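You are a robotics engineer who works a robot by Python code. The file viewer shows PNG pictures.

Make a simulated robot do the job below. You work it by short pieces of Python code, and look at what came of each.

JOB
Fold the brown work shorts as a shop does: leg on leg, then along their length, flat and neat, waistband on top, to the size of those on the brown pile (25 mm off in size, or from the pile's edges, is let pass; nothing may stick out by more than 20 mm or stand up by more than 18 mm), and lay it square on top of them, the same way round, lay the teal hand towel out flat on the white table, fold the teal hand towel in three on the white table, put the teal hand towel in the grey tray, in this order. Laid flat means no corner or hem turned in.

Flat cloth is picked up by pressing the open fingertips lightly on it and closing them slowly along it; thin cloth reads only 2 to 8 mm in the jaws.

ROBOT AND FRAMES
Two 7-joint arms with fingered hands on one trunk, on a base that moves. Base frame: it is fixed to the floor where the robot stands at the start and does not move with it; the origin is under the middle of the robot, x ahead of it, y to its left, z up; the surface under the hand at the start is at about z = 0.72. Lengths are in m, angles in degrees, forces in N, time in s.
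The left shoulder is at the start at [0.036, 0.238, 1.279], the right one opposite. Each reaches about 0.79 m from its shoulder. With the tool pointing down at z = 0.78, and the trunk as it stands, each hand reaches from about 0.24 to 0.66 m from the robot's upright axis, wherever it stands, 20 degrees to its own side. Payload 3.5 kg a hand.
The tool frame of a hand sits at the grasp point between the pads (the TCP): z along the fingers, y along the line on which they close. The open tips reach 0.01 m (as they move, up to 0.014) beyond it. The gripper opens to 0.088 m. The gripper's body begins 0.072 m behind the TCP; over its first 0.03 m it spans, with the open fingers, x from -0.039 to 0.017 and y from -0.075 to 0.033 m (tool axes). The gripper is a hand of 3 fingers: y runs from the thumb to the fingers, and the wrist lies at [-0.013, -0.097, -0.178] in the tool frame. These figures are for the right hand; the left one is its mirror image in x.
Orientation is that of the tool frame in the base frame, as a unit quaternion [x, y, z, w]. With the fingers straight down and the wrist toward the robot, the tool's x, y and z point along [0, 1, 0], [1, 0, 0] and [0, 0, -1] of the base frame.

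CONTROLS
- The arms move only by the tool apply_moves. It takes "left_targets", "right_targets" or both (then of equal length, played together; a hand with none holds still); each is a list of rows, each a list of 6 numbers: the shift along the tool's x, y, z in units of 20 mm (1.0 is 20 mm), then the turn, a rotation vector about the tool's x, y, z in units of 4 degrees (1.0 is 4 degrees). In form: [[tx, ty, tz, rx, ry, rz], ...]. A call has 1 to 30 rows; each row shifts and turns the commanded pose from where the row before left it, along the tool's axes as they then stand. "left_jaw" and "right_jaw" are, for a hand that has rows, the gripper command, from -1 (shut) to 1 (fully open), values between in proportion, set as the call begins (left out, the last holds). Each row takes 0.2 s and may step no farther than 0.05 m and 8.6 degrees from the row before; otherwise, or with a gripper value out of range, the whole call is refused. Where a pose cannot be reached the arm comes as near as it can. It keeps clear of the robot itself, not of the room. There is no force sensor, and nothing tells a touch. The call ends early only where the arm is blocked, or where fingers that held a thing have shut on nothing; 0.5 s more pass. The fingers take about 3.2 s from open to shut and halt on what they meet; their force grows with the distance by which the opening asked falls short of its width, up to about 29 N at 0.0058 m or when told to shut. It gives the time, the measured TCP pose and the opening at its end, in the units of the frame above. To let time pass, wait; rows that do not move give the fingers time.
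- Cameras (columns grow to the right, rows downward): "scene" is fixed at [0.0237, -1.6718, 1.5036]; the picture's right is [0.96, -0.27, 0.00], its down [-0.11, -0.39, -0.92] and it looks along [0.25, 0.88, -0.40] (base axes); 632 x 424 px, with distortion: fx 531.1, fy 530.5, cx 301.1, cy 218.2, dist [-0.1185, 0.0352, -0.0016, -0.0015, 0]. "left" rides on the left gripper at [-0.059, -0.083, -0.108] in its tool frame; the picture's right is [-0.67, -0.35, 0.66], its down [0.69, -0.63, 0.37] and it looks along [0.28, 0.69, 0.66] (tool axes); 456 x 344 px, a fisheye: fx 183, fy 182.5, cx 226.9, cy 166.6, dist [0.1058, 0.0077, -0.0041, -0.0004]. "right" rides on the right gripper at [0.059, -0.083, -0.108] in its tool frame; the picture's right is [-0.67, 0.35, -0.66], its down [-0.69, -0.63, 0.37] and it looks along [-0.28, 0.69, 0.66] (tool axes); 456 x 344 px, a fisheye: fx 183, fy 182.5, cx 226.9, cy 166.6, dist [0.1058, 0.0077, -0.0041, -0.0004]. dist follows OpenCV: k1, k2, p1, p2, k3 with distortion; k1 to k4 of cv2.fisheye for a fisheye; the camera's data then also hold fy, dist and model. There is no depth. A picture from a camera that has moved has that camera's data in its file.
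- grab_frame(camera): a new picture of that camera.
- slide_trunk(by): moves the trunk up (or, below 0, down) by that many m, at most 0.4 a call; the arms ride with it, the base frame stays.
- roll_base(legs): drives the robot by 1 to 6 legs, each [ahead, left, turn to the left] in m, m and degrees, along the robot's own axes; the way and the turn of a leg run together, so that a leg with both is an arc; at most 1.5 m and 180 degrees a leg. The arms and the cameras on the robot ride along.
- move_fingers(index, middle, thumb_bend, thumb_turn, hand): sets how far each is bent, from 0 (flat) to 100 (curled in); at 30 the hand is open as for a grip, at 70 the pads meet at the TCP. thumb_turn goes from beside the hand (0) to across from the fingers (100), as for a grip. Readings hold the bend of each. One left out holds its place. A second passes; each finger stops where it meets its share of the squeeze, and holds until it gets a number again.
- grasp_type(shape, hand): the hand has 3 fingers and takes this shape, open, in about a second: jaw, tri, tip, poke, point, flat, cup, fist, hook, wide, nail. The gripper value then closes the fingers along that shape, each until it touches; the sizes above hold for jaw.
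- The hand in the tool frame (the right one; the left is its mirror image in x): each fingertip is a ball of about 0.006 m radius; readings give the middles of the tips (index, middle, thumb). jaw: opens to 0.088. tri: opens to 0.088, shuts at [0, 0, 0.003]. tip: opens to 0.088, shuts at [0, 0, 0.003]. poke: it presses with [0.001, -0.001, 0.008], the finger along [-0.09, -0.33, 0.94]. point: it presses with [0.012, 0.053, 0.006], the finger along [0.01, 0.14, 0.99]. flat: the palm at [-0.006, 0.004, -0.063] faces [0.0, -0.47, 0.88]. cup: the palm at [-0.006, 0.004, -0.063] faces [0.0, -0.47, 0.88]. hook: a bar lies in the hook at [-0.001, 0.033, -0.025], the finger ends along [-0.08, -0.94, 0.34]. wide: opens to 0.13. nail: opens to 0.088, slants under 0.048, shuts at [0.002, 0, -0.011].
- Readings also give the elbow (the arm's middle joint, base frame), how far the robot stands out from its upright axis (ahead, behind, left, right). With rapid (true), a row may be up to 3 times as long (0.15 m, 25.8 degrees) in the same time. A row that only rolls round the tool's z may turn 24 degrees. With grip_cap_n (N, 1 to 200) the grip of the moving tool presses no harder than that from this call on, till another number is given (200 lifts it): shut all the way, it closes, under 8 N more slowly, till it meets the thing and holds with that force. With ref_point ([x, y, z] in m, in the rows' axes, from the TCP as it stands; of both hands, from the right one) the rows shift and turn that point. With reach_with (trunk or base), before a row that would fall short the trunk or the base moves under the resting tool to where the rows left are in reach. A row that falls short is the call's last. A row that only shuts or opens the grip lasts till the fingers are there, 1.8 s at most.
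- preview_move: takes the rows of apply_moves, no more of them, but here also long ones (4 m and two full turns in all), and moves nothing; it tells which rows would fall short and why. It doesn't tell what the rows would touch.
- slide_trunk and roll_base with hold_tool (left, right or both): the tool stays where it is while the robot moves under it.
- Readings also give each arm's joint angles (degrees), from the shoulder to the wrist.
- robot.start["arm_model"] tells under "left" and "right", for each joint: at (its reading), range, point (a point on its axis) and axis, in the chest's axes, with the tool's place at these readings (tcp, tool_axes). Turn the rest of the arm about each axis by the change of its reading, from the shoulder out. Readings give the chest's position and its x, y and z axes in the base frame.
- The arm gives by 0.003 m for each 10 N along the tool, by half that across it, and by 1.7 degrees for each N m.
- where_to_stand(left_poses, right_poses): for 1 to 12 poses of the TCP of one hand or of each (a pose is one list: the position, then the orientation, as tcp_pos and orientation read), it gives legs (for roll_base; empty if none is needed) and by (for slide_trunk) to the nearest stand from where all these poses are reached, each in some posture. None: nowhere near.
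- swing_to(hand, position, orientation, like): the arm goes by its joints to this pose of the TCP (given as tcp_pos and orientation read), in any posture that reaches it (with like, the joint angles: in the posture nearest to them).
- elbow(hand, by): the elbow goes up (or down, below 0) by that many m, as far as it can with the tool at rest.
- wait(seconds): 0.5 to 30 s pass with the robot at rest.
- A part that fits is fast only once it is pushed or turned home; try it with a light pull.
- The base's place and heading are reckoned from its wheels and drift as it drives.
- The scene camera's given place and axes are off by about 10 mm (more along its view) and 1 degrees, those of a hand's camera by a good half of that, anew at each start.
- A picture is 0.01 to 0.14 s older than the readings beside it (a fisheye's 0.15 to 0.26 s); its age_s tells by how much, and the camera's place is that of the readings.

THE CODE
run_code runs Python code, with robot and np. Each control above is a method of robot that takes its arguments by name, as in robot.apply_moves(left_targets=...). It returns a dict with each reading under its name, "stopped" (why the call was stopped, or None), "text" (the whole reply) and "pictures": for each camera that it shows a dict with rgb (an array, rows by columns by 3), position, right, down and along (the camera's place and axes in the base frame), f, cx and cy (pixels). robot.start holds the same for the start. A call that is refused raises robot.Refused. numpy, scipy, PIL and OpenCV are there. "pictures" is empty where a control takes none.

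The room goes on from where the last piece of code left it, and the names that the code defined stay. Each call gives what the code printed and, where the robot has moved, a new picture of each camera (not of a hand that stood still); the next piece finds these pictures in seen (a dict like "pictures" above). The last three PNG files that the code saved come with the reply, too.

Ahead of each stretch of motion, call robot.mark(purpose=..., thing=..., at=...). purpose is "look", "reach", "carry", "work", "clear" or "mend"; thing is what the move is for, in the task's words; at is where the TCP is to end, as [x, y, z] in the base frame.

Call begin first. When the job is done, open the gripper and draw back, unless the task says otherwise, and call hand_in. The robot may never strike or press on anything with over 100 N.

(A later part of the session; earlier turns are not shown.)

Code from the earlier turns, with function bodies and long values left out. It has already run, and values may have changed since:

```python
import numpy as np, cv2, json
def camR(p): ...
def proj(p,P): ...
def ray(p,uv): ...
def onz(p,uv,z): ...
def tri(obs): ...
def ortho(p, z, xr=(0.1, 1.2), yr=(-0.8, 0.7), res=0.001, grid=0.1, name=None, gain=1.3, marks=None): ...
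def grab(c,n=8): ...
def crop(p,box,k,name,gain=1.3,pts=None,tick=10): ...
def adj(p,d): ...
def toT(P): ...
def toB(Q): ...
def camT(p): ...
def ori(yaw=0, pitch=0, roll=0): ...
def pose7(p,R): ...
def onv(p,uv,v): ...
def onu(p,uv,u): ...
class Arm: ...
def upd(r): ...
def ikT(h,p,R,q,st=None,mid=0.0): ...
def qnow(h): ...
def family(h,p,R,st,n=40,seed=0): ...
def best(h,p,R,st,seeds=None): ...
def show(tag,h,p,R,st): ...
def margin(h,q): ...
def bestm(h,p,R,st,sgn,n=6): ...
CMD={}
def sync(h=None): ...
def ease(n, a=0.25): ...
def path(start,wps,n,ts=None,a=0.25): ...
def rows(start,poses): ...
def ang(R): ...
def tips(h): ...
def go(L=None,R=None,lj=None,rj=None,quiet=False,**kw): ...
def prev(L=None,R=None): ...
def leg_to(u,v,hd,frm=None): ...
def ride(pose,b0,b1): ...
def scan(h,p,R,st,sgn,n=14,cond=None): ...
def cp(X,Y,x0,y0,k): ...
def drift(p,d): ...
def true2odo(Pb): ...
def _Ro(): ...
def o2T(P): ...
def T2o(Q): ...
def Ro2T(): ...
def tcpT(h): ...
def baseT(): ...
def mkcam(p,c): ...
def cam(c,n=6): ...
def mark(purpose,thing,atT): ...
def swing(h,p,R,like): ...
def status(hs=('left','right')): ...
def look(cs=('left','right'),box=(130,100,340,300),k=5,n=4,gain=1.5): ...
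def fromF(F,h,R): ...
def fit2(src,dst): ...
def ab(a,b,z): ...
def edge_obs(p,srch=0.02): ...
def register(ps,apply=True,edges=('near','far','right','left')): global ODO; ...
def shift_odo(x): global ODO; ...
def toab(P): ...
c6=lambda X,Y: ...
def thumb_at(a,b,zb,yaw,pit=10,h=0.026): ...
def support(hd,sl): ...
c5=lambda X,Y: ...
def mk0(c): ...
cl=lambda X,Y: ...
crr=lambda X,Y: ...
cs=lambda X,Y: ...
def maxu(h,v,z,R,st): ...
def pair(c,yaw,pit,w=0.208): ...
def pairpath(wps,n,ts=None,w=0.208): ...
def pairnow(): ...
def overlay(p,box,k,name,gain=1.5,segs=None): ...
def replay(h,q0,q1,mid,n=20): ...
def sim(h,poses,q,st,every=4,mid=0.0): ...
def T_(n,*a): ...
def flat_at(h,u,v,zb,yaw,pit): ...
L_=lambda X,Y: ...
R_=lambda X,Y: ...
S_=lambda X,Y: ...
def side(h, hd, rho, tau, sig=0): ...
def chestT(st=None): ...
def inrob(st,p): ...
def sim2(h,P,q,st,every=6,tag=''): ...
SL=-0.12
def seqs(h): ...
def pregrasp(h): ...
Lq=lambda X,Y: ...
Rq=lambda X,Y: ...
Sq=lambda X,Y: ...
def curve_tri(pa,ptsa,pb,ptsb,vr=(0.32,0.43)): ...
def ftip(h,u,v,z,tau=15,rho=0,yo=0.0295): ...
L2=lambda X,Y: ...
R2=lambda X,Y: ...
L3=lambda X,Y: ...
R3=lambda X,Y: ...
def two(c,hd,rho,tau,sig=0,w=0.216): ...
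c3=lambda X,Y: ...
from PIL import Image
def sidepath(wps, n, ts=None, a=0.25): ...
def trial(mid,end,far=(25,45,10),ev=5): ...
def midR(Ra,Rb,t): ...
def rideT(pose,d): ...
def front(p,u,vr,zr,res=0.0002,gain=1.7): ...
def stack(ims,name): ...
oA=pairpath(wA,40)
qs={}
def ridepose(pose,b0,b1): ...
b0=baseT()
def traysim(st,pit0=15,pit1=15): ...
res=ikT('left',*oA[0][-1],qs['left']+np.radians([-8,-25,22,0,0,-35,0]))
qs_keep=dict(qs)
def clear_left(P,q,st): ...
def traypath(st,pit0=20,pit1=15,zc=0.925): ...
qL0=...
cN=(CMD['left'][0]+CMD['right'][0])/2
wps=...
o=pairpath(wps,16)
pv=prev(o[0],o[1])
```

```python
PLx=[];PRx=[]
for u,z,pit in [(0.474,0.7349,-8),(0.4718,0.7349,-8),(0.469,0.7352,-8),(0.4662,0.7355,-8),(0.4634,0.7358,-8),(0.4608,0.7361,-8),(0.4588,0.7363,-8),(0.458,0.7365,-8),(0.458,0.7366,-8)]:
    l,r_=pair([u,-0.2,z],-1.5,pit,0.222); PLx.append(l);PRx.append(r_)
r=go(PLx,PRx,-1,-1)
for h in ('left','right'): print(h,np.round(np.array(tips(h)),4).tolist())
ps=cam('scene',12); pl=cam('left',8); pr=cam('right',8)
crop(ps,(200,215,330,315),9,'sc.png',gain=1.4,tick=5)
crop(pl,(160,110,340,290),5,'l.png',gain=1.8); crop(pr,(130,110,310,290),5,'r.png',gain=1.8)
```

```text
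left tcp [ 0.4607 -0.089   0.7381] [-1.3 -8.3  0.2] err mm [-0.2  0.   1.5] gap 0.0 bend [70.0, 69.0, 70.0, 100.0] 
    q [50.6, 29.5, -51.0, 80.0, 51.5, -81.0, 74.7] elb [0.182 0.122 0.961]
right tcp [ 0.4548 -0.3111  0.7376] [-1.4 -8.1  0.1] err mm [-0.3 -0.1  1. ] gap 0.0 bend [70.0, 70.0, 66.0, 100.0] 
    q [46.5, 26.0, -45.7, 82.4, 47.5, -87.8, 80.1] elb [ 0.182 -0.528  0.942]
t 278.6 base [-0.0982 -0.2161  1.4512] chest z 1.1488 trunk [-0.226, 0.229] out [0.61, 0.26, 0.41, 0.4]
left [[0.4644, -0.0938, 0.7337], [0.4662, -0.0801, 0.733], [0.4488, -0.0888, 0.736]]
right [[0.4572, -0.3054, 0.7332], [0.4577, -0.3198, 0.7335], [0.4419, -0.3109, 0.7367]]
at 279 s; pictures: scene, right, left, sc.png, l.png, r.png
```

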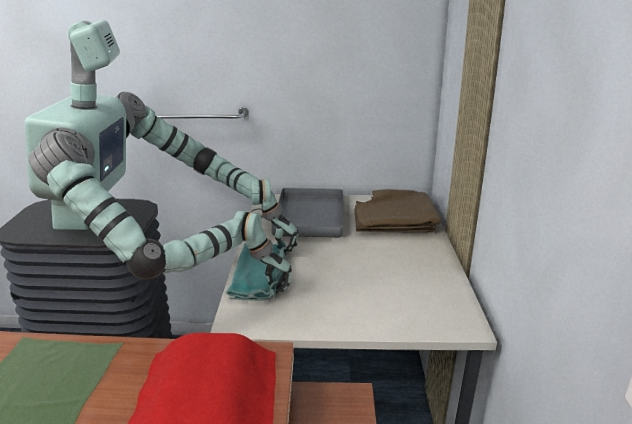

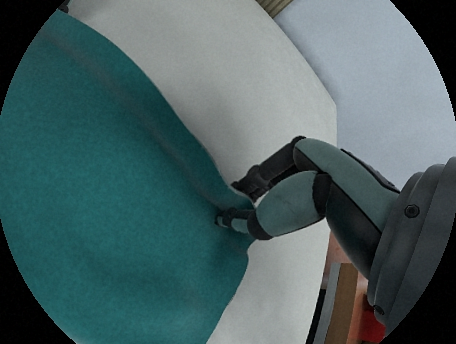

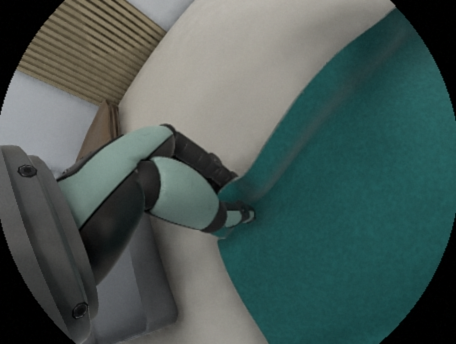

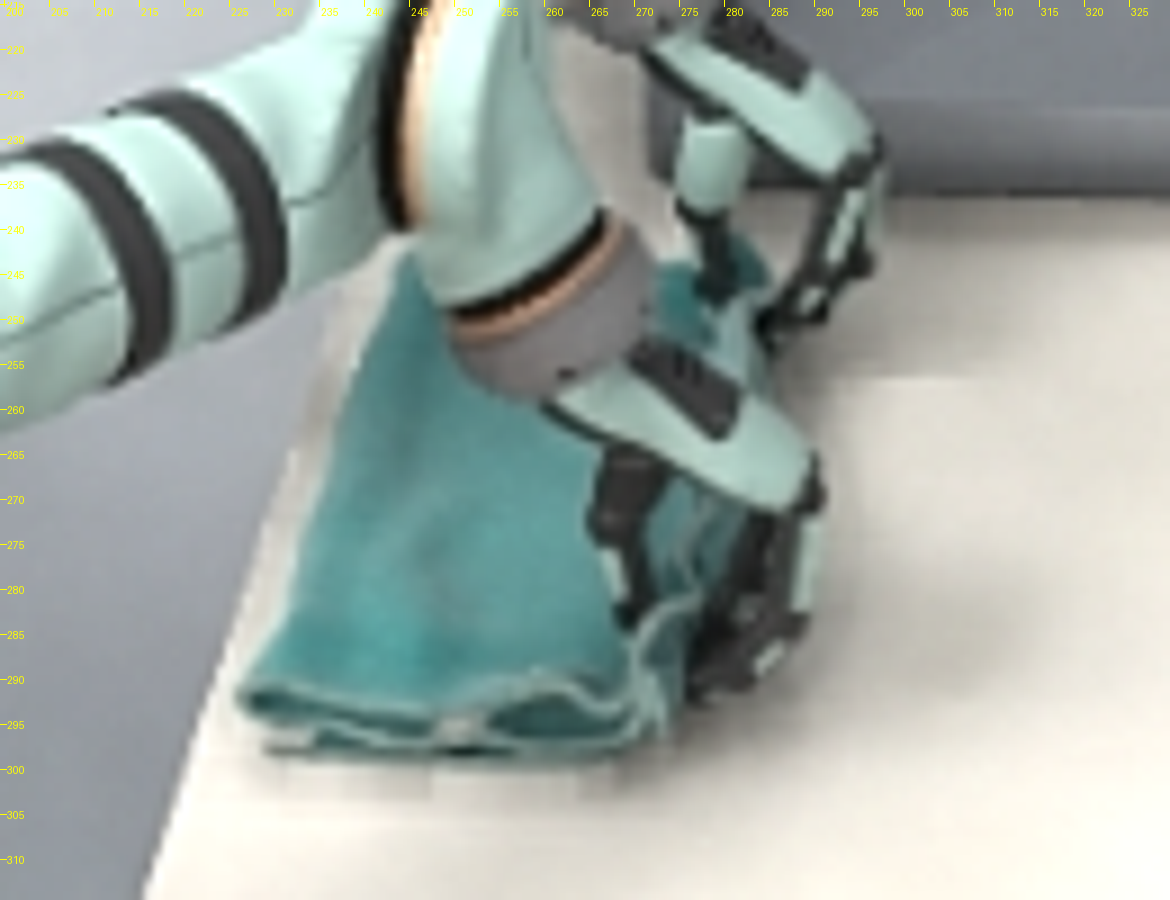

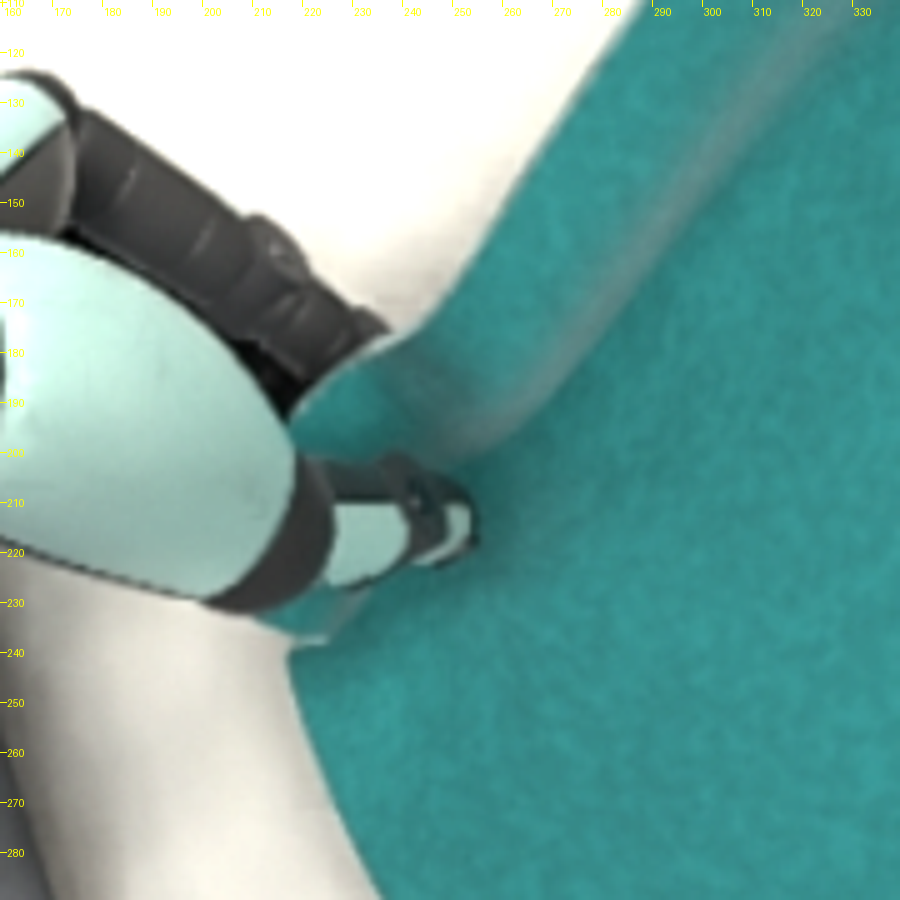

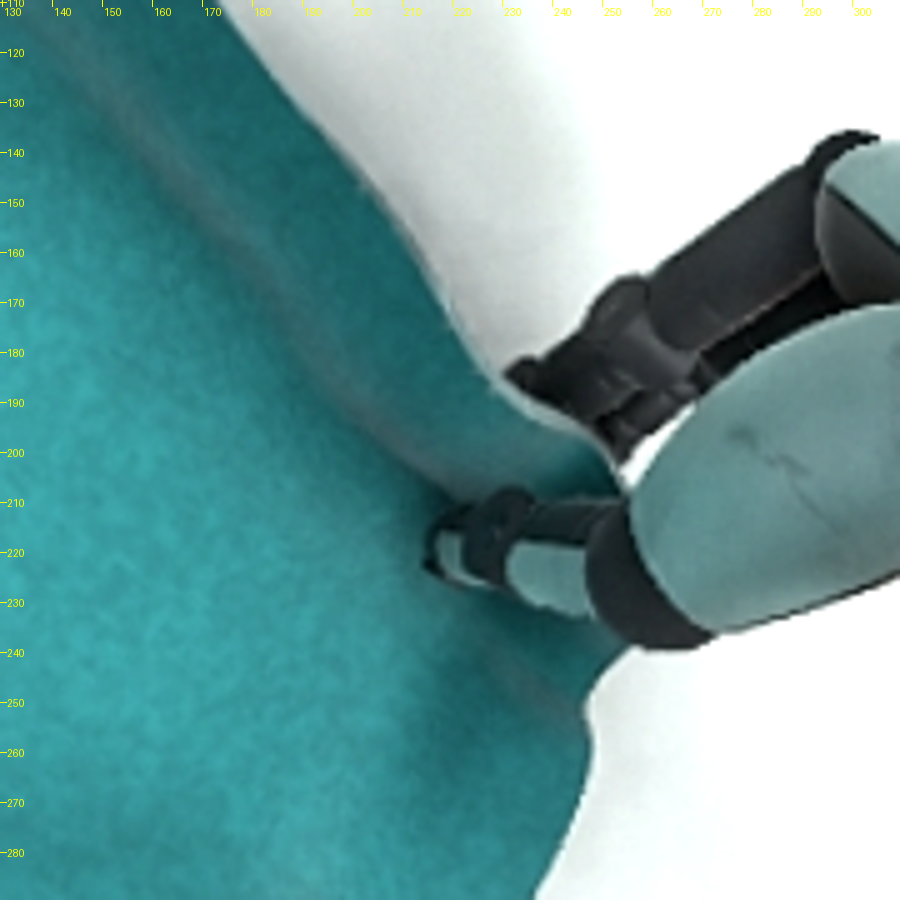

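```python
mark('carry','teal hand towel',[0.478,0.219,0.76])
sync(); cN=(CMD['left'][0]+CMD['right'][0])/2
wps=[[*cN,-1.4,-8,0.222],[0.452,-0.2,0.77,-1.2,-6,0.223],[0.445,-0.2,0.805,-1,-3,0.224]]
o=pairpath(wps,8)
r=go(o[0],o[1])
for h in ('left','right'): print(h,np.round(np.array(tips(h)),4).tolist())
ps=cam('scene',12); pl=cam('left',8); pr=cam('right',8)
crop(ps,(200,215,330,315),9,'sc.png',gain=1.4,tick=5)
crop(pl,(130,80,380,330),4,'l.png',gain=1.8); crop(pr,(90,80,340,330),4,'r.png',gain=1.8)
```

```text
left tcp [ 0.4469 -0.0871  0.803 ] [-1.1 -3.   0. ] err mm [-0.   0.9 -2. ] gap 0.0 bend [70.0, 69.0, 70.0, 100.0] 
    q [49.2, 34.7, -47.4, 96.5, 53.0, -92.1, 83.0] elb [0.174 0.149 0.97 ]
right tcp [ 0.4432 -0.312   0.8043] [-1.  -3.3 -0. ] err mm [ 0.2  0.  -0.7] gap 0.0 bend [69.0, 70.0, 66.0, 100.0] 
    q [46.0, 29.8, -42.8, 97.7, 50.7, -100.4, 87.5] elb [ 0.18  -0.549  0.949]
t 280.8 base [-0.0982 -0.2161  1.4512] chest z 1.1489 trunk [-0.226, 0.229] out [0.59, 0.26, 0.43, 0.41]
left [[0.4522, -0.0924, 0.7981], [0.4527, -0.0793, 0.7987], [0.4365, -0.0871, 0.7996]]
right [[0.446, -0.3063, 0.8001], [0.4465, -0.3206, 0.8005], [0.4305, -0.3115, 0.8015]]
at 281 s; pictures: scene, right, left, sc.png, l.png, r.png
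```

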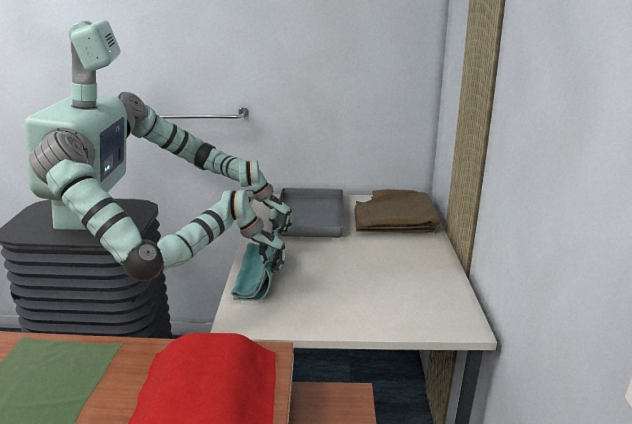

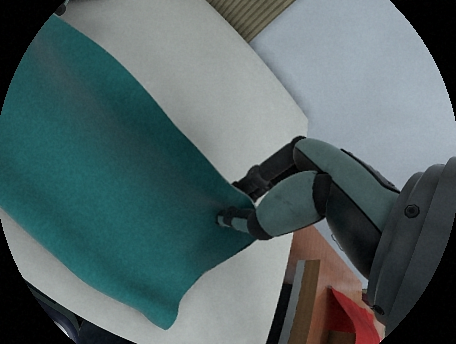

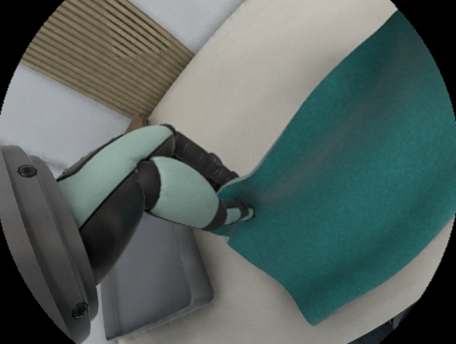

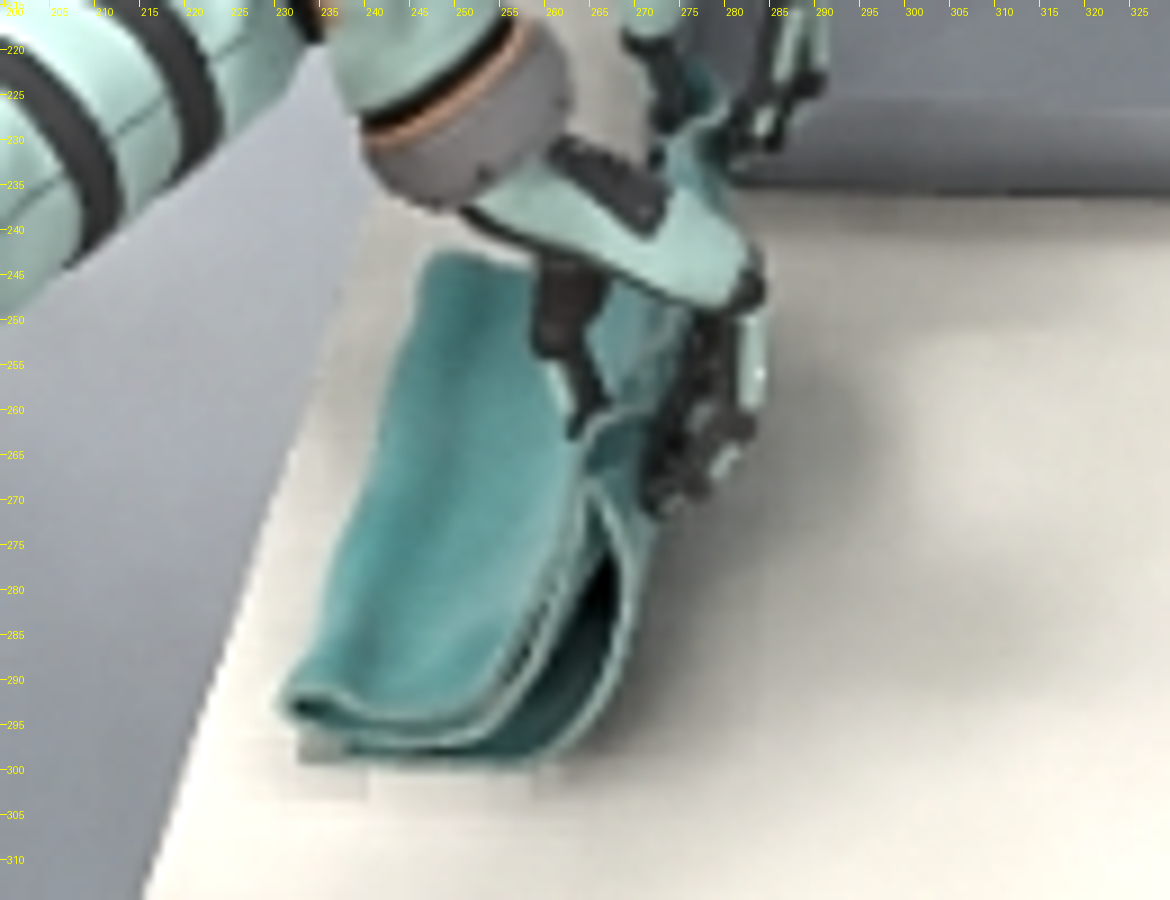

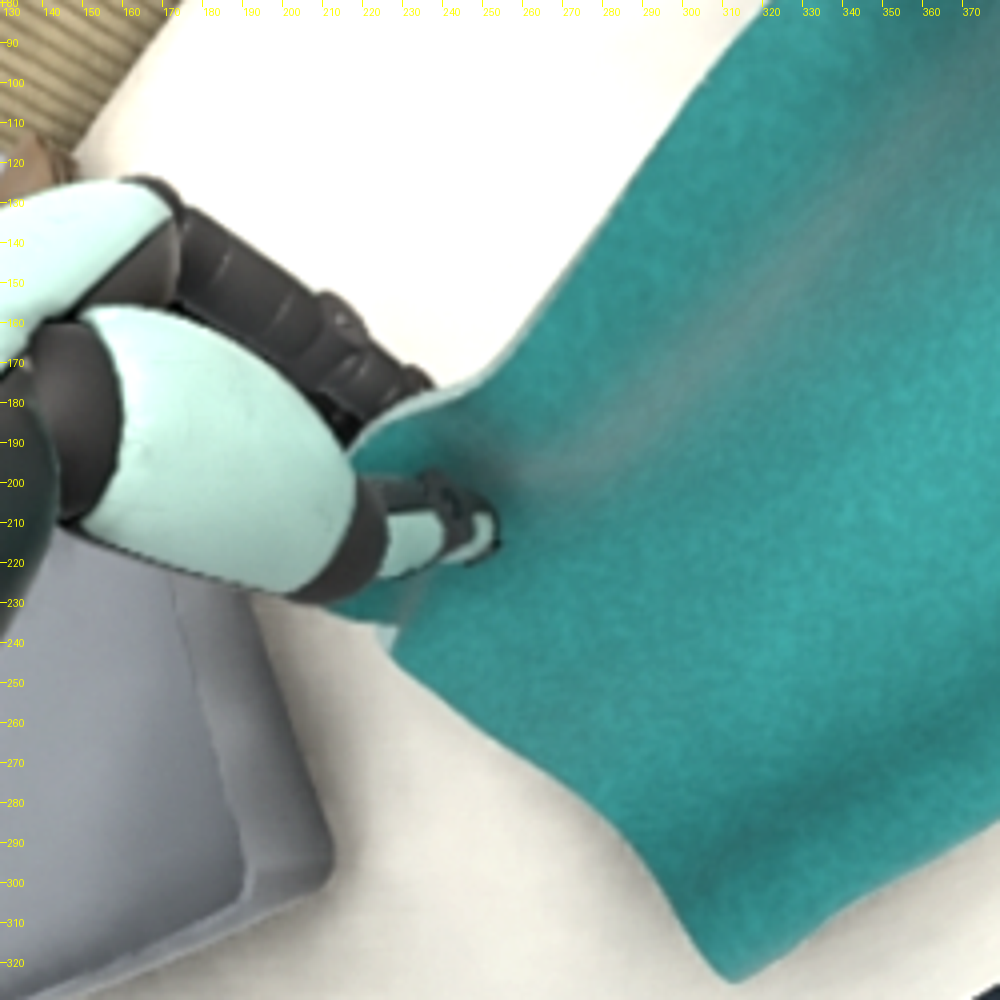

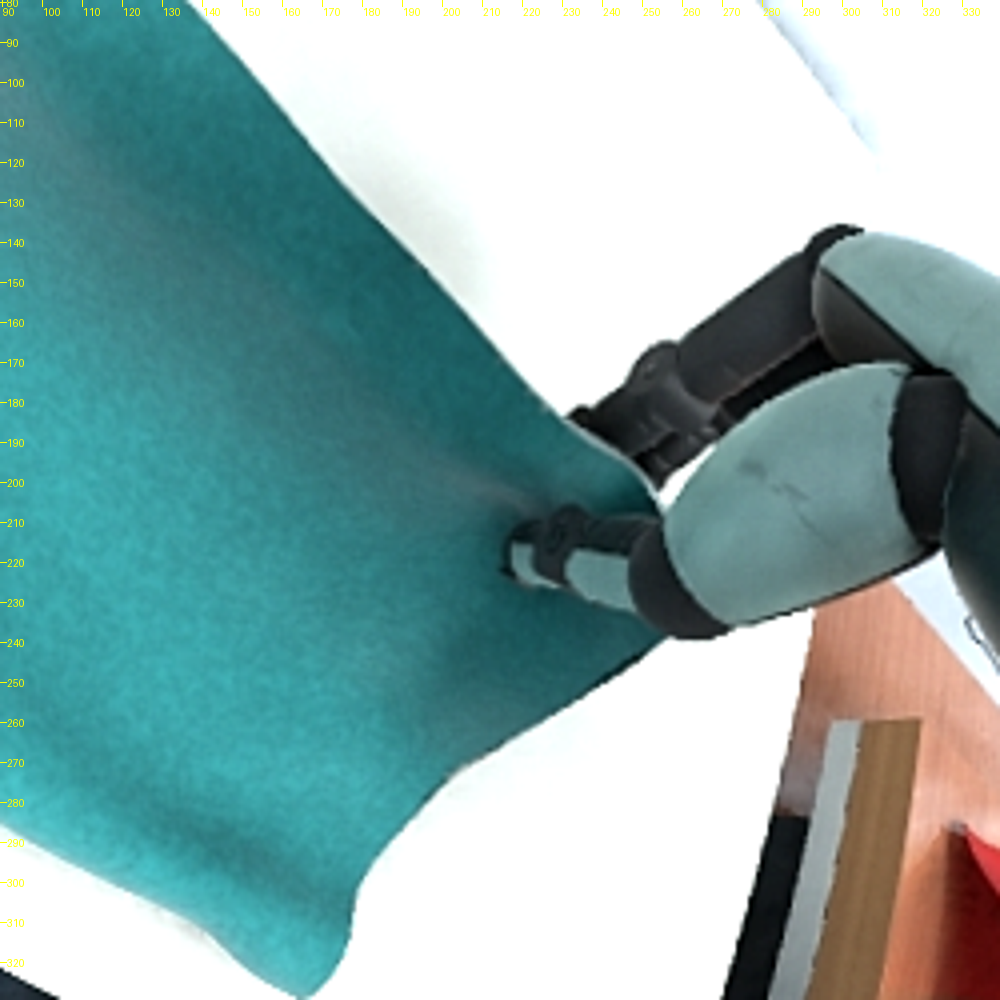

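```python
wps=[[0.445,-0.2,0.805,-1,-3,0.224],[0.445,-0.2,0.87,-0.5,3,0.225],[0.47,-0.2,0.935,0,12,0.225]]
o=pairpath(wps,12)
pv=prev(o[0],o[1])
if 'every row is in reach' in pv['text']:
    r=go(o[0],o[1])
    ps=cam('scene',16); pl=cam('left',8); pr=cam('right',8)
    crop(ps,(220,180,350,300),9,'sc.png',gain=1.4,tick=5)
    crop(pl,(130,80,400,344),4,'l.png',gain=1.8); crop(pr,(70,80,340,344),4,'r.png',gain=1.8)
```

```text
every row is in reach
left fingertips at the last pose, as now bent (base frame): [[0.423, -0.228, 0.931], [0.428, -0.215, 0.931], [0.411, -0.218, 0.927]]
right fingertips at the last pose, as now bent (base frame): [[0.358, -0.433, 0.931], [0.354, -0.446, 0.931], [0.342, -0.433, 0.929]]
left tcp [ 0.4695 -0.0868  0.933 ] [-0.2 12.2 -0.1] err mm [-0.5  0.7 -2. ] gap 0.0 bend [69.0, 68.0, 70.0, 100.0] 
    q [55.0, 38.8, -41.6, 109.7, 52.6, -102.5, 90.4] elb [0.193 0.162 1.005]
right tcp [ 0.4709 -0.3123  0.9339] [-0.3 12.2 -0.1] err mm [ 0.9  0.2 -1.1] gap 0.0 bend [69.0, 70.0, 66.0, 100.0] 
    q [52.3, 32.8, -37.2, 109.7, 50.3, -109.8, 91.1] elb [ 0.204 -0.556  0.981]
t 283.7 base [-0.0982 -0.2161  1.4512] chest z 1.1492 trunk [-0.226, 0.229] out [0.6, 0.26, 0.44, 0.42]
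at 284 s; pictures: scene, right, left, sc.png, l.png, r.png
```

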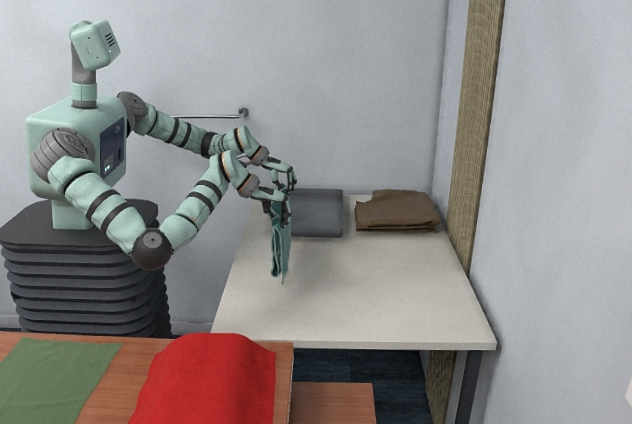

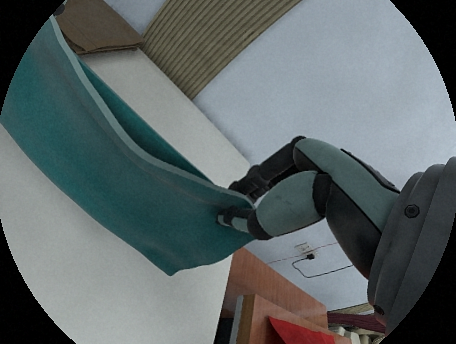

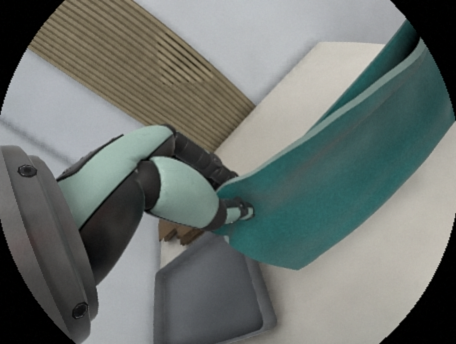

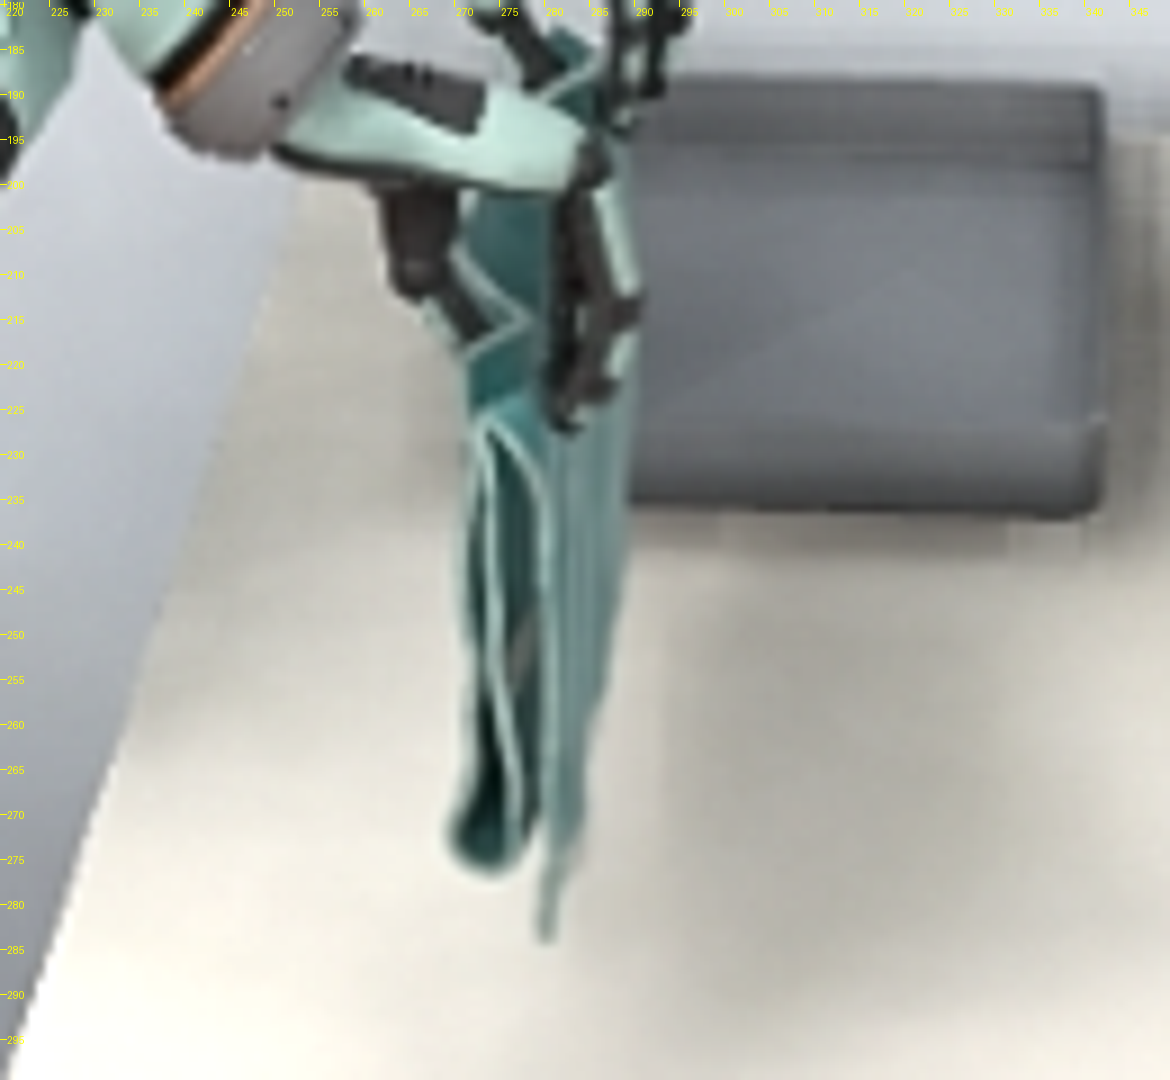

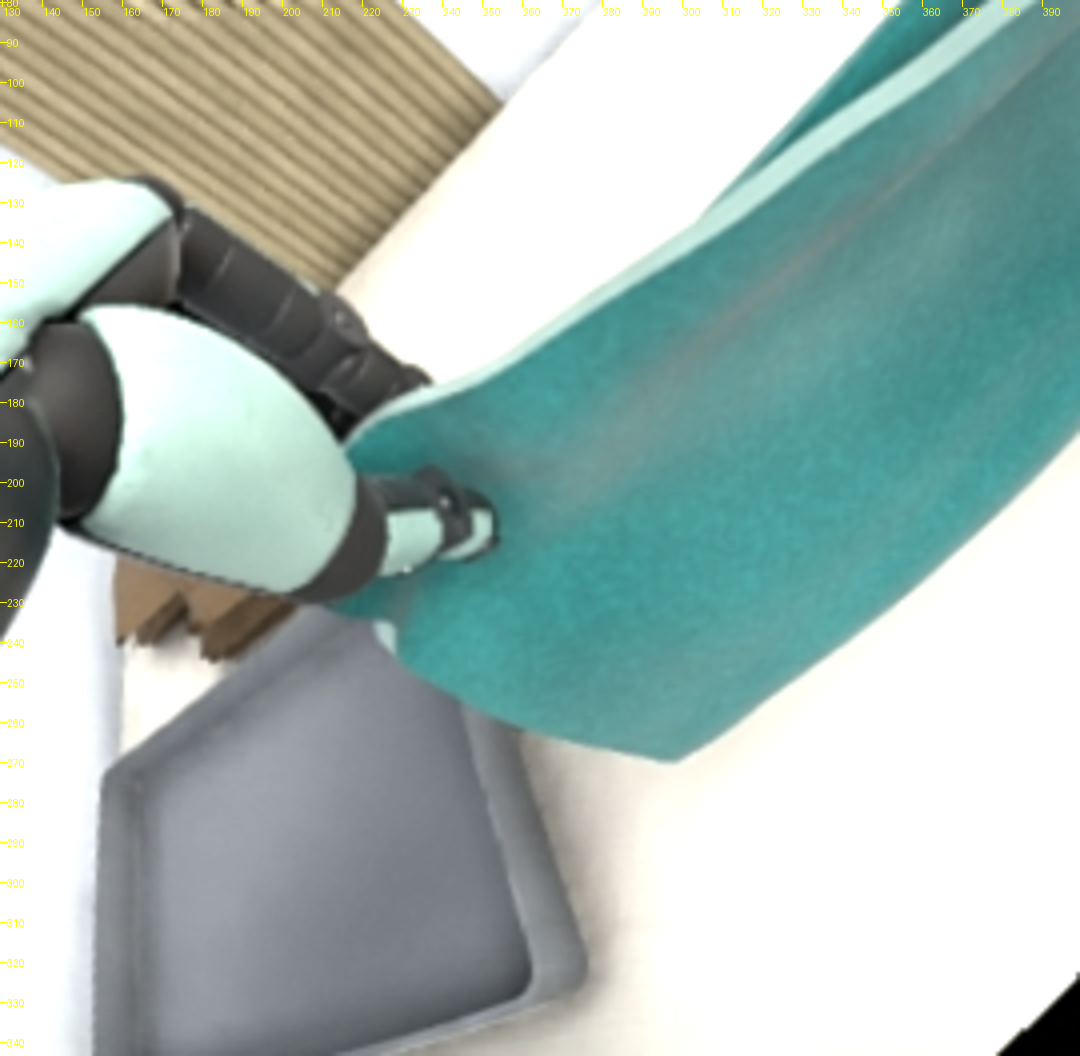

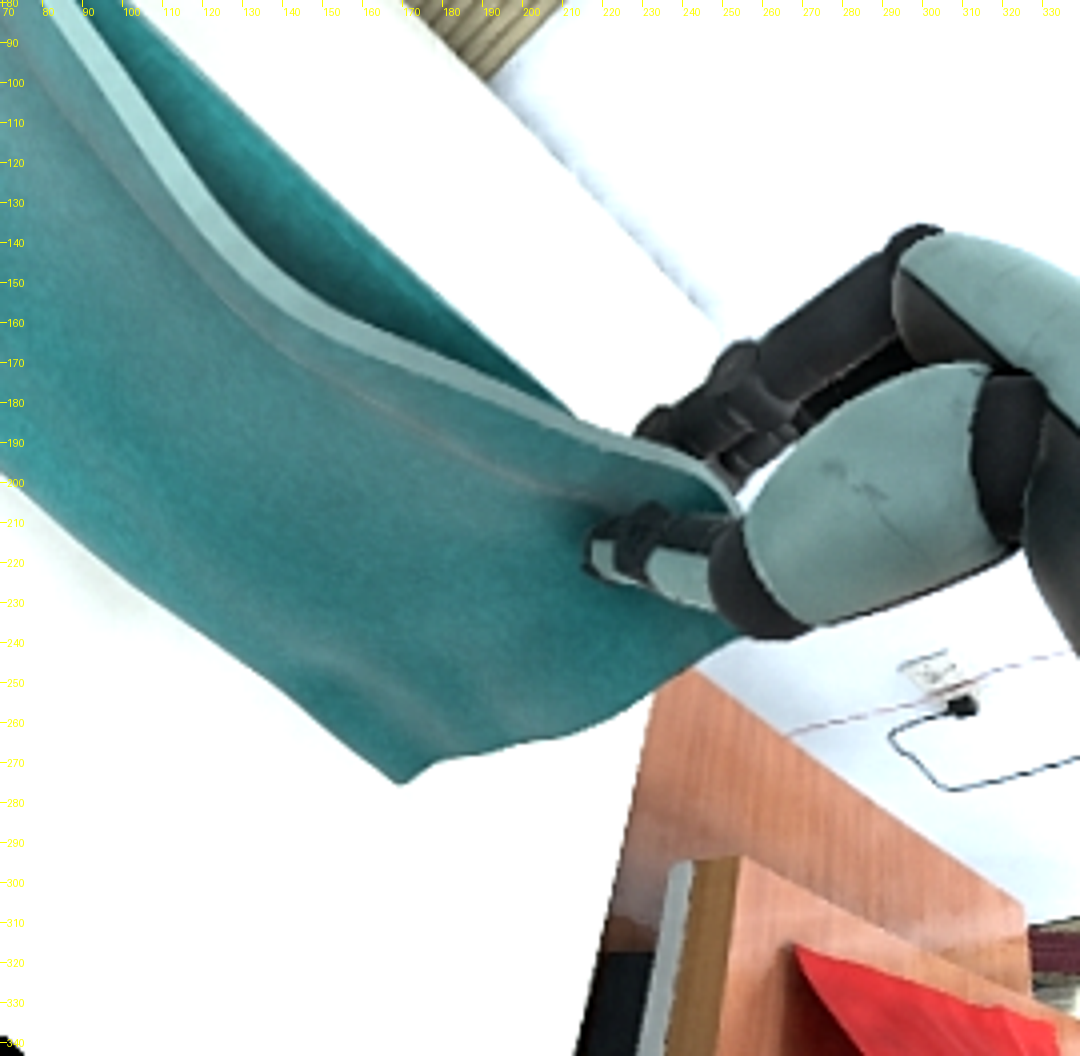

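```python
V0=-0.349
for n,(X,Y) in dict(apex=(484,418),loop=(490,874),hem=(546,943),tophem1=(468,350),tophem2=(525,322)).items():
    print(n,onv(ps,cp(X,Y,220,180,9),V0))
T_('loopR',(ps,(270.5,274)),(pr,(169.5,275)))
print('L loop',onu(pl,(297,270),0.452), onu(pl,(297,270),0.46))
ims=[front(p,0.455,(-0.37,-0.03),(0.76,0.97),res=0.0005) for p in (pl,pr)]
im=Image.new('RGB',(ims[0].width*2,ims[0].height)); im.paste(ims[0],(0,0)); im.paste(ims[1],(ims[0].width,0)); im.save('f.png')
```

```text
apex [[ 0.4554 -0.349   0.9415]]
loop [[ 0.4536 -0.349   0.7936]]
hem [[ 0.4696 -0.349   0.7703]]
tophem1 [[ 0.4514 -0.349   0.9624]]
tophem2 [[ 0.4676 -0.349   0.9712]]
loopR [ 0.4443 -0.3486  0.8011] [-0.1  0.   0.1 -0.2]
L loop [[ 0.452  -0.0442  0.7811]] [[ 0.46   -0.0348  0.7573]]
at 284 s; pictures: f.png
```

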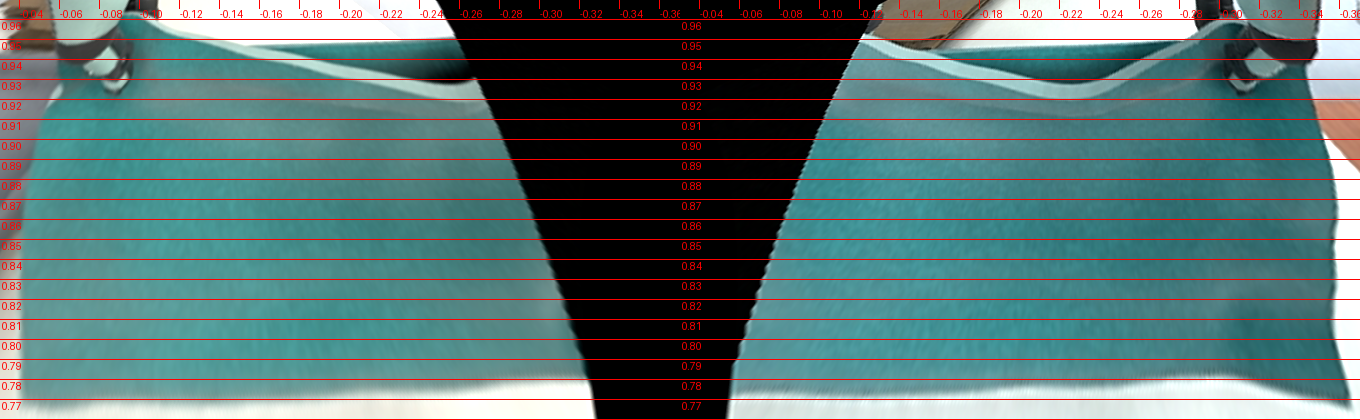

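```python
sync(); b0=baseT(); cN=(CMD['left'][0]+CMD['right'][0])/2
def plan(st,tuck):
    l,r_=pair([0.432,0.219,0.955],-1.9,5,0.225)
    Lb=ridepose(l,st,b0); Rb=ridepose(r_,st,b0); cb=(Lb[0]+Rb[0])/2
    oP=pairpath([[*cN,0,12,0.225],[*cb,-1.9-(st[2]-b0[2]),5,0.225]],14)
    qL=qnow('left'); qR=qnow('right')
    for p in oP[0]: qL,_,_,JL=ikT('left',*p,qL)
    for p in oP[1]: qR,_,_,JR=ikT('right',*p,qR)
    print('stand',st,'pre',cb.round(3),'L elb',JL[3].round(3),np.degrees(qL).round(),'R elb',JR[3].round(3),np.degrees(qR).round())
    w=[[0.432,0.219,0.955,-1.9,5,0.225],[0.437,0.219,0.90,-1.9,2,0.225],[0.48,0.218,0.872,-1.9,0,0.225],[0.55,0.216,0.80,-1.9,-3,0.225],[0.60,0.215,0.745,-1.9,-5,0.225]]
    oL=pairpath(w,30)
    for k in tuck:
        q2,_,_,J=ikT('left',*oP[0][-1],qL+k*np.radians([-10,-45,45,0,-10,-30,-10]))
        C=clear_left(oL[0],q2,(*st,SL))
        print('  drop',(JL[3][2]-J[3][2]).round(3),np.degrees(q2).round(),'rail',C[:,0].min().round(3),'wall',C[:,1].min().round(3),'err',C[:,5].max().round(4),'elb',C[0,2:5].round(3),C[15,2:5].round(3),C[-1,2:5].round(3),'q end',C[-1,6:].round())
    sim2('right',oL[1],qR,(*st,SL),6,'')
    return oP,oL
oP,oL=plan((0.04,-0.07,14),[0.5,1,1.5,2])
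```

```text
stand (0.04, -0.07, 14) pre [ 0.347 -0.019  0.955] L elb [0.049 0.31  1.088] [ 30.  77. -19. 124.  79. -73.  55.] R elb [ 0.111 -0.3    0.925] [  43.  -21.  -38.  103.   36. -162.  120.]
  drop 0.089 [ 24.  58.  -3. 124.  82. -95.  51.] rail 0.001 wall 0.009 err 0.0001 elb [0.081 0.436 0.997] [0.129 0.398 0.96 ] [0.239 0.322 0.965] q end [ 49.  28. -22.  54.  58. -65.  15.]
  drop 0.16 [  26.   37.    9.  124.   83. -117.   48.] rail 0.027 wall 0.073 err 0.0001 elb [0.114 0.372 0.927] [0.145 0.333 0.909] [0.241 0.294 0.948] q end [ 47.  20.  -6.  54.  49. -71.   9.]
  drop 0.197 [  31.   15.   22.  124.   82. -141.   43.] rail 0.05 wall 0.097 err 0.0001 elb [0.168 0.278 0.891] [0.174 0.257 0.886] [0.246 0.266 0.94 ] q end [ 48.  13.   8.  54.  40. -75.   2.]
  drop 0.177 [  44.   -7.   40.  125.   73. -159.   30.] rail 0.063 wall 0.097 err 0.0002 elb [0.231 0.178 0.909] [0.2   0.205 0.89 ] [0.253 0.246 0.938] q end [ 49.   9.  18.  54.  33. -76.  -3.]
 r 5 [0.429 0.107 0.926] e0.000/0 m4 [  42  -18  -40  101   37 -159  122] elb [ 0.27 -0.12  0.92] wr [0.32 0.1  1.1 ]
 r 11 [0.448 0.106 0.887] e0.000/0 m11 [  44  -12  -41   96   40 -149  121] elb [ 0.29 -0.14  0.92] wr [0.35 0.1  1.06]
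 r 17 [0.512 0.105 0.837] e0.000/0 m21 [  53   -1  -44   83   42 -126  115] elb [ 0.35 -0.17  0.94] wr [0.42 0.09 1.02]
 r 23 [0.576 0.103 0.768] e0.000/0 m24 [ 60   2 -50  60  39 -98 104] elb [ 0.38 -0.17  0.97] wr [0.49 0.09 0.95]
 r 29 [0.596 0.103 0.745] e0.000/0 m23 [ 63   0 -51  48  38 -87  99] elb [ 0.38 -0.16  0.98] wr [0.51 0.09 0.93]
at 284 s; pictures: none, as the robot has not moved
```

```python
print(onv(ps,(246,114),0.38), onv(ps,(243.5,111.5),0.445))
print(np.round(ori(0,0,15),3))
def lr(c,yaw,w,oL,oR):
    d=np.array([-np.sin(np.radians(yaw)),np.cos(np.radians(yaw)),0])*w/2
    return (np.array(c)+d,ori(*oL)),(np.array(c)-d,ori(*oR))
def laypath(oL0,oR0,n=30,v0=0.209):
    from scipy.interpolate import PchipInterpolator
    e=[-1.9,-3,0]
    Wp=np.array([[0.445,v0,0.95,*oL0,*oR0],[0.440,v0,0.90,*oL0,*oR0],[0.48,v0-0.001,0.872,*oL0,*oR0],
       [0.55,v0-0.003,0.80,*(0.4*np.array(oL0)+0.6*np.array(e)),*(0.4*np.array(oR0)+0.6*np.array(e))],[0.60,v0-0.005,0.745,*e,*e]])
    f=PchipInterpolator([0,0.18,0.36,0.72,1],Wp); X=f(np.linspace(0,1,n))
    o=[lr(x[:3],-1.9,0.225,x[3:6],x[6:9]) for x in X]
    return [a for a,b in o],[b for a,b in o]
LIM=np.array(robot.start['arm_model']['left']['range'])
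def run(h,P,q,st):
    out=[]
    for p,R in P:
        for k in range(3 if not out else 1): q,e1,e2,J=ikT(h,p,R,q,st)
        pts=np.vstack([np.linspace(J[1],J[3],8),np.linspace(J[3],J[5],10),np.linspace(J[5],J[6],3)])
        uu=np.clip(pts[:,0],-0.12,0.285)
        dr=np.sqrt((pts[:,0]-uu)**2+(np.maximum(0.38-pts[:,1],0))**2+(pts[:,2]-1.055)**2).min()
        a=np.radians(st[2]); rel=pts[:,:2]-np.array(st[:2]); ah=rel@[np.cos(a),np.sin(a)]; la=rel@[-np.sin(a),np.cos(a)]
        dc=np.sqrt(np.maximum(ah-0.2,0)**2+np.maximum(np.abs(la)-0.16,0)**2+np.maximum(pts[:,2]-(1.01+st[3]),0)**2).min()
        qd=np.degrees(q); m=np.minimum(qd-LIM[:,0],LIM[:,1]-qd).min()
        out.append((dr,0.445-pts[:,1].max(),dc,e1,m,*J[3],*qd))
    return np.array(out)
for st in ((0.04,-0.07,14),(0.035,-0.11,16),(0.02,-0.09,12),(0.04,-0.13,19)):
    print('STAND',st)
    for oL0 in ((10,-5,0),(10,-5,12),(10,-5,-12),(10,5,-15),(10,5,15)):
        PLp,PRp=laypath(oL0,(5,18,0))
        for seed in ([35,20,10,115,70,-130,40],):
            C=run('left',PLp,np.radians(seed),(*st,SL))
            print('  L',oL0,'rail %.3f wall %.3f col %.3f err %.4f m %.0f'%(C[:,0].min(),C[:,1].min(),C[:,2].min(),C[:,3].max(),C[:,4].min()),C[0,5:8].round(3),C[0,8:].round())
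    C=run('right',PRp,np.radians([50,0,-50,100,35,-130,120]),(*st,SL))
    print('  R col %.3f err %.4f m %.0f'%(C[:,2].min(),C[:,3].max(),C[:,4].min()),C[0,5:8].round(3),C[0,8:].round(),C[-1,8:].round())
```

```text
[[0.2928 0.38   1.0594]] [[0.2742 0.445  1.0541]]
[[ 0.     1.     0.   ]
 [ 0.966  0.     0.259]
 [ 0.259  0.    -0.966]]
STAND (0.04, -0.07, 14)
  L (10, -5, 0) rail 0.072 wall 0.113 col 0.147 err 0.0001 m 10 [0.189 0.297 0.911] [  36.   19.   12.  118.   85. -154.   69.]
  L (10, -5, 12) rail 0.097 wall 0.113 col 0.142 err 0.0001 m 6 [0.197 0.279 0.907] [  37.   16.    7.  120.   73. -158.   65.]
  L (10, -5, -12) rail 0.042 wall 0.087 col 0.128 err 0.0001 m 17 [0.181 0.306 0.91 ] [  35.   20.   18.  115.   92. -147.   68.]
  L (10, 5, -15) rail 0.038 wall 0.088 col 0.119 err 0.0001 m 23 [0.159 0.286 0.889] [  30.   16.   22.  121.   79. -131.   54.]
  L (10, 5, 15) rail 0.103 wall 0.113 col 0.155 err 0.0002 m 18 [0.163 0.292 0.894] [  31.   19.    4.  126.   56. -135.   49.]
  R col 0.047 err 0.0002 m 12 [ 0.312 -0.16   0.919] [  46.   -7.  -50.  110.   34. -152.  119.] [ 63.   4. -58.  54.  41. -88. 104.]
STAND (0.035, -0.11, 16)
  L (10, -5, 0) rail 0.078 wall 0.113 col 0.157 err 0.0001 m 19 [0.18  0.274 0.922] [  39.   21.   14.  110.   80. -145.   57.]
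  L (10, -5, 12) rail 0.103 wall 0.113 col 0.166 err 0.0001 m 18 [0.181 0.27  0.921] [  39.   21.    7.  113.   69. -146.   55.]
  L (10, -5, -12) rail 0.051 wall 0.087 col 0.143 err 0.0001 m 22 [0.176 0.279 0.923] [  38.   22.   20.  107.   89. -142.   59.]
  L (10, 5, -15) rail 0.040 wall 0.088 col 0.131 err 0.0001 m 31 [0.153 0.265 0.902] [  33.   19.   23.  113.   79. -127.   47.]
  L (10, 5, 15) rail 0.110 wall 0.113 col 0.166 err 0.0002 m 24 [0.151 0.269 0.903] [  32.   21.    6.  120.   55. -128.   41.]
  R col 0.064 err 0.0002 m 14 [ 0.317 -0.171  0.935] [  51.   -9.  -49.  101.   33. -149.  120.] [ 69.  -2. -57.  40.  41. -82. 102.]
STAND (0.02, -0.09, 12)
  L (10, -5, 0) rail 0.075 wall 0.113 col 0.160 err 0.0001 m 16 [0.182 0.285 0.918] [  37.   22.   16.  113.   81. -148.   62.]
  L (10, -5, 12) rail 0.100 wall 0.113 col 0.164 err 0.0002 m 14 [0.186 0.277 0.916] [  37.   20.    9.  115.   70. -150.   59.]
  L (10, -5, -12) rail 0.046 wall 0.087 col 0.144 err 0.0001 m 20 [0.176 0.292 0.918] [  36.   22.   21.  110.   89. -144.   63.]
  L (10, 5, -15) rail 0.038 wall 0.088 col 0.133 err 0.0001 m 28 [0.153 0.277 0.897] [  31.   19.   25.  116.   79. -128.   50.]
  L (10, 5, 15) rail 0.106 wall 0.113 col 0.168 err 0.0002 m 22 [0.154 0.282 0.9  ] [  31.   22.    7.  122.   55. -130.   45.]
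  R col 0.077 err 0.0002 m 16 [ 0.309 -0.175  0.942] [  53.   -7.  -50.  101.   35. -144.  118.] [ 72.  -6. -59.  30.  41. -73.  95.]
STAND (0.04, -0.13, 19)
  L (10, -5, 0) rail 0.081 wall 0.113 col 0.157 err 0.0001 m 23 [0.175 0.262 0.93 ] [  41.   21.   13.  106.   77. -141.   52.]
  L (10, -5, 12) rail 0.106 wall 0.113 col 0.170 err 0.0002 m 24 [0.174 0.26  0.928] [  41.   22.    6.  109.   67. -140.   49.]
  L (10, -5, -12) rail 0.054 wall 0.087 col 0.147 err 0.0001 m 25 [0.173 0.266 0.931] [  41.   22.   19.  102.   86. -139.   53.]
  L (10, 5, -15) rail 0.041 wall 0.088 col 0.134 err 0.0001 m 32 [0.15  0.253 0.91 ] [  36.   19.   22.  108.   79. -125.   44.]
  L (10, 5, 15) rail 0.113 wall 0.113 col 0.164 err 0.0002 m 27 [0.146 0.255 0.908] [  34.   21.    6.  116.   55. -124.   37.]
  R col 0.063 err 0.0002 m 12 [ 0.321 -0.171  0.937] [  51.  -11.  -48.   99.   32. -150.  122.] [ 68.  -1. -56.  40.  40. -83. 104.]
at 284 s; pictures: none, as the robot has not moved
```

```python
ST_T=(0.035,-0.11,16.0)
oL0=(8,2,13); oR0=(5,18,0)
PLp,PRp=laypath(oL0,oR0,n=18)
PLp[0]=(PLp[0][0]+[0,0,0.005],PLp[0][1]); PRp[0]=(PRp[0][0]+[0,0,0.005],PRp[0][1])
Lb=[ridepose(p,ST_T,b0) for p in PLp]; Rb=[ridepose(p,ST_T,b0) for p in PRp]
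sync()
def pairmove(Lend,Rend,n,a=0.3,lift=None):
    # keep the spacing: move the centre on a line, turn the pair
    L0,R0=CMD['left'],CMD['right']
    c0_=(L0[0]+R0[0])/2; c1=(Lend[0]+Rend[0])/2
    d0=L0[0]-R0[0]; d1=Lend[0]-Rend[0]
    a0=np.arctan2(d0[1],d0[0]); a1=np.arctan2(d1[1],d1[0]); w0=np.linalg.norm(d0[:2]); w1=np.linalg.norm(d1[:2])
    s=np.arange(1,n+1)/n; vm=1/(1-a)
    s=np.where(s<a,vm*s*s/(2*a),np.where(s>1-a,1-vm*(1-s)**2/(2*a),vm*(s-a/2)))
    PL=[];PR=[]
    for t in s:
        c=c0_+(c1-c0_)*t
        if lift: c[2]=c0_[2]+(c1[2]-c0_[2])*min(1,t*lift)
        an=a0+(a1-a0)*t; w=w0+(w1-w0)*t; d=np.array([np.cos(an)*w,np.sin(an)*w,d0[2]+(d1[2]-d0[2])*t])/2
        PL.append((c+d,midR(L0[1],Lend[1],t))); PR.append((c-d,midR(R0[1],Rend[1],t)))
    return PL,PR
P1L,P1R=pairmove(Lb[0],Rb[0],12,lift=2.5)
print(Lb[0][0],Rb[0][0])
pv=prev(P1L+Lb[1:],P1R+Rb[1:])
for h,P in (('left',P1L),('right',P1R)): sim2(h,P,qnow(h),None,4,'')
CR=run('right',P1R+Rb[1:],qnow('right'),(*b0,SL)); print('R col',CR[:,2].round(3),CR[:,4].round())
print(leg_to(*ST_T))
```

```text
[0.4106 0.0976 0.955 ] [ 0.3469 -0.1182  0.955 ]
every row is in reach
left fingertips at the last pose, as now bent (base frame): [[0.548, -0.12, 0.741], [0.557, -0.11, 0.74], [0.539, -0.108, 0.743]]
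right fingertips at the last pose, as now bent (base frame): [[0.426, -0.298, 0.741], [0.419, -0.31, 0.74], [0.411, -0.293, 0.743]]
 l 3 [ 0.454 -0.038  0.947] e0.000/0 m30 [  53   46  -38  114   60 -104   86] elb [0.18 0.2  1.02] wr [ 0.33 -0.03  1.11]
 l 7 [0.426 0.05  0.955] e0.000/0 m25 [  48   61  -32  119   70 -101   76] elb [0.14 0.26 1.05] wr [0.31 0.04 1.12]
 l 11 [0.411 0.098 0.955] e0.000/0 m24 [ 44  68 -29 119  74 -98  68] elb [0.11 0.28 1.07] wr [0.31 0.08 1.13]
 r 3 [ 0.438 -0.262  0.948] e0.000/0 m31 [  53   23  -40  112   49 -125  102] elb [ 0.21 -0.51  0.97] wr [ 0.3  -0.27  1.1 ]
 r 7 [ 0.379 -0.17   0.955] e0.000/0 m17 [  53    3  -45  109   43 -146  118] elb [ 0.19 -0.4   0.94] wr [ 0.24 -0.16  1.1 ]
 r 11 [ 0.347 -0.118  0.955] e0.000/0 m11 [  52   -8  -49  102   38 -152  124] elb [ 0.17 -0.35  0.94] wr [ 0.2  -0.11  1.09]
R col [0.211 0.205 0.196 0.18  0.161 0.141 0.122 0.104 0.09  0.084 0.081 0.08  0.076 0.075 0.075 0.081 0.095 0.108 0.117 0.123 0.128 0.133 0.138 0.142 0.146 0.149 0.152 0.156 0.16 ] [35. 34. 33. 32. 32. 27. 22. 18. 15. 13. 12. 12. 16. 18. 19. 21. 23. 25. 27. 27. 28. 28. 28. 28. 27. 27. 26. 24. 22.]
[0.14818332686776162, 0.08487245340643891, 14.548773891097083]
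at 285 s; pictures: scene
```

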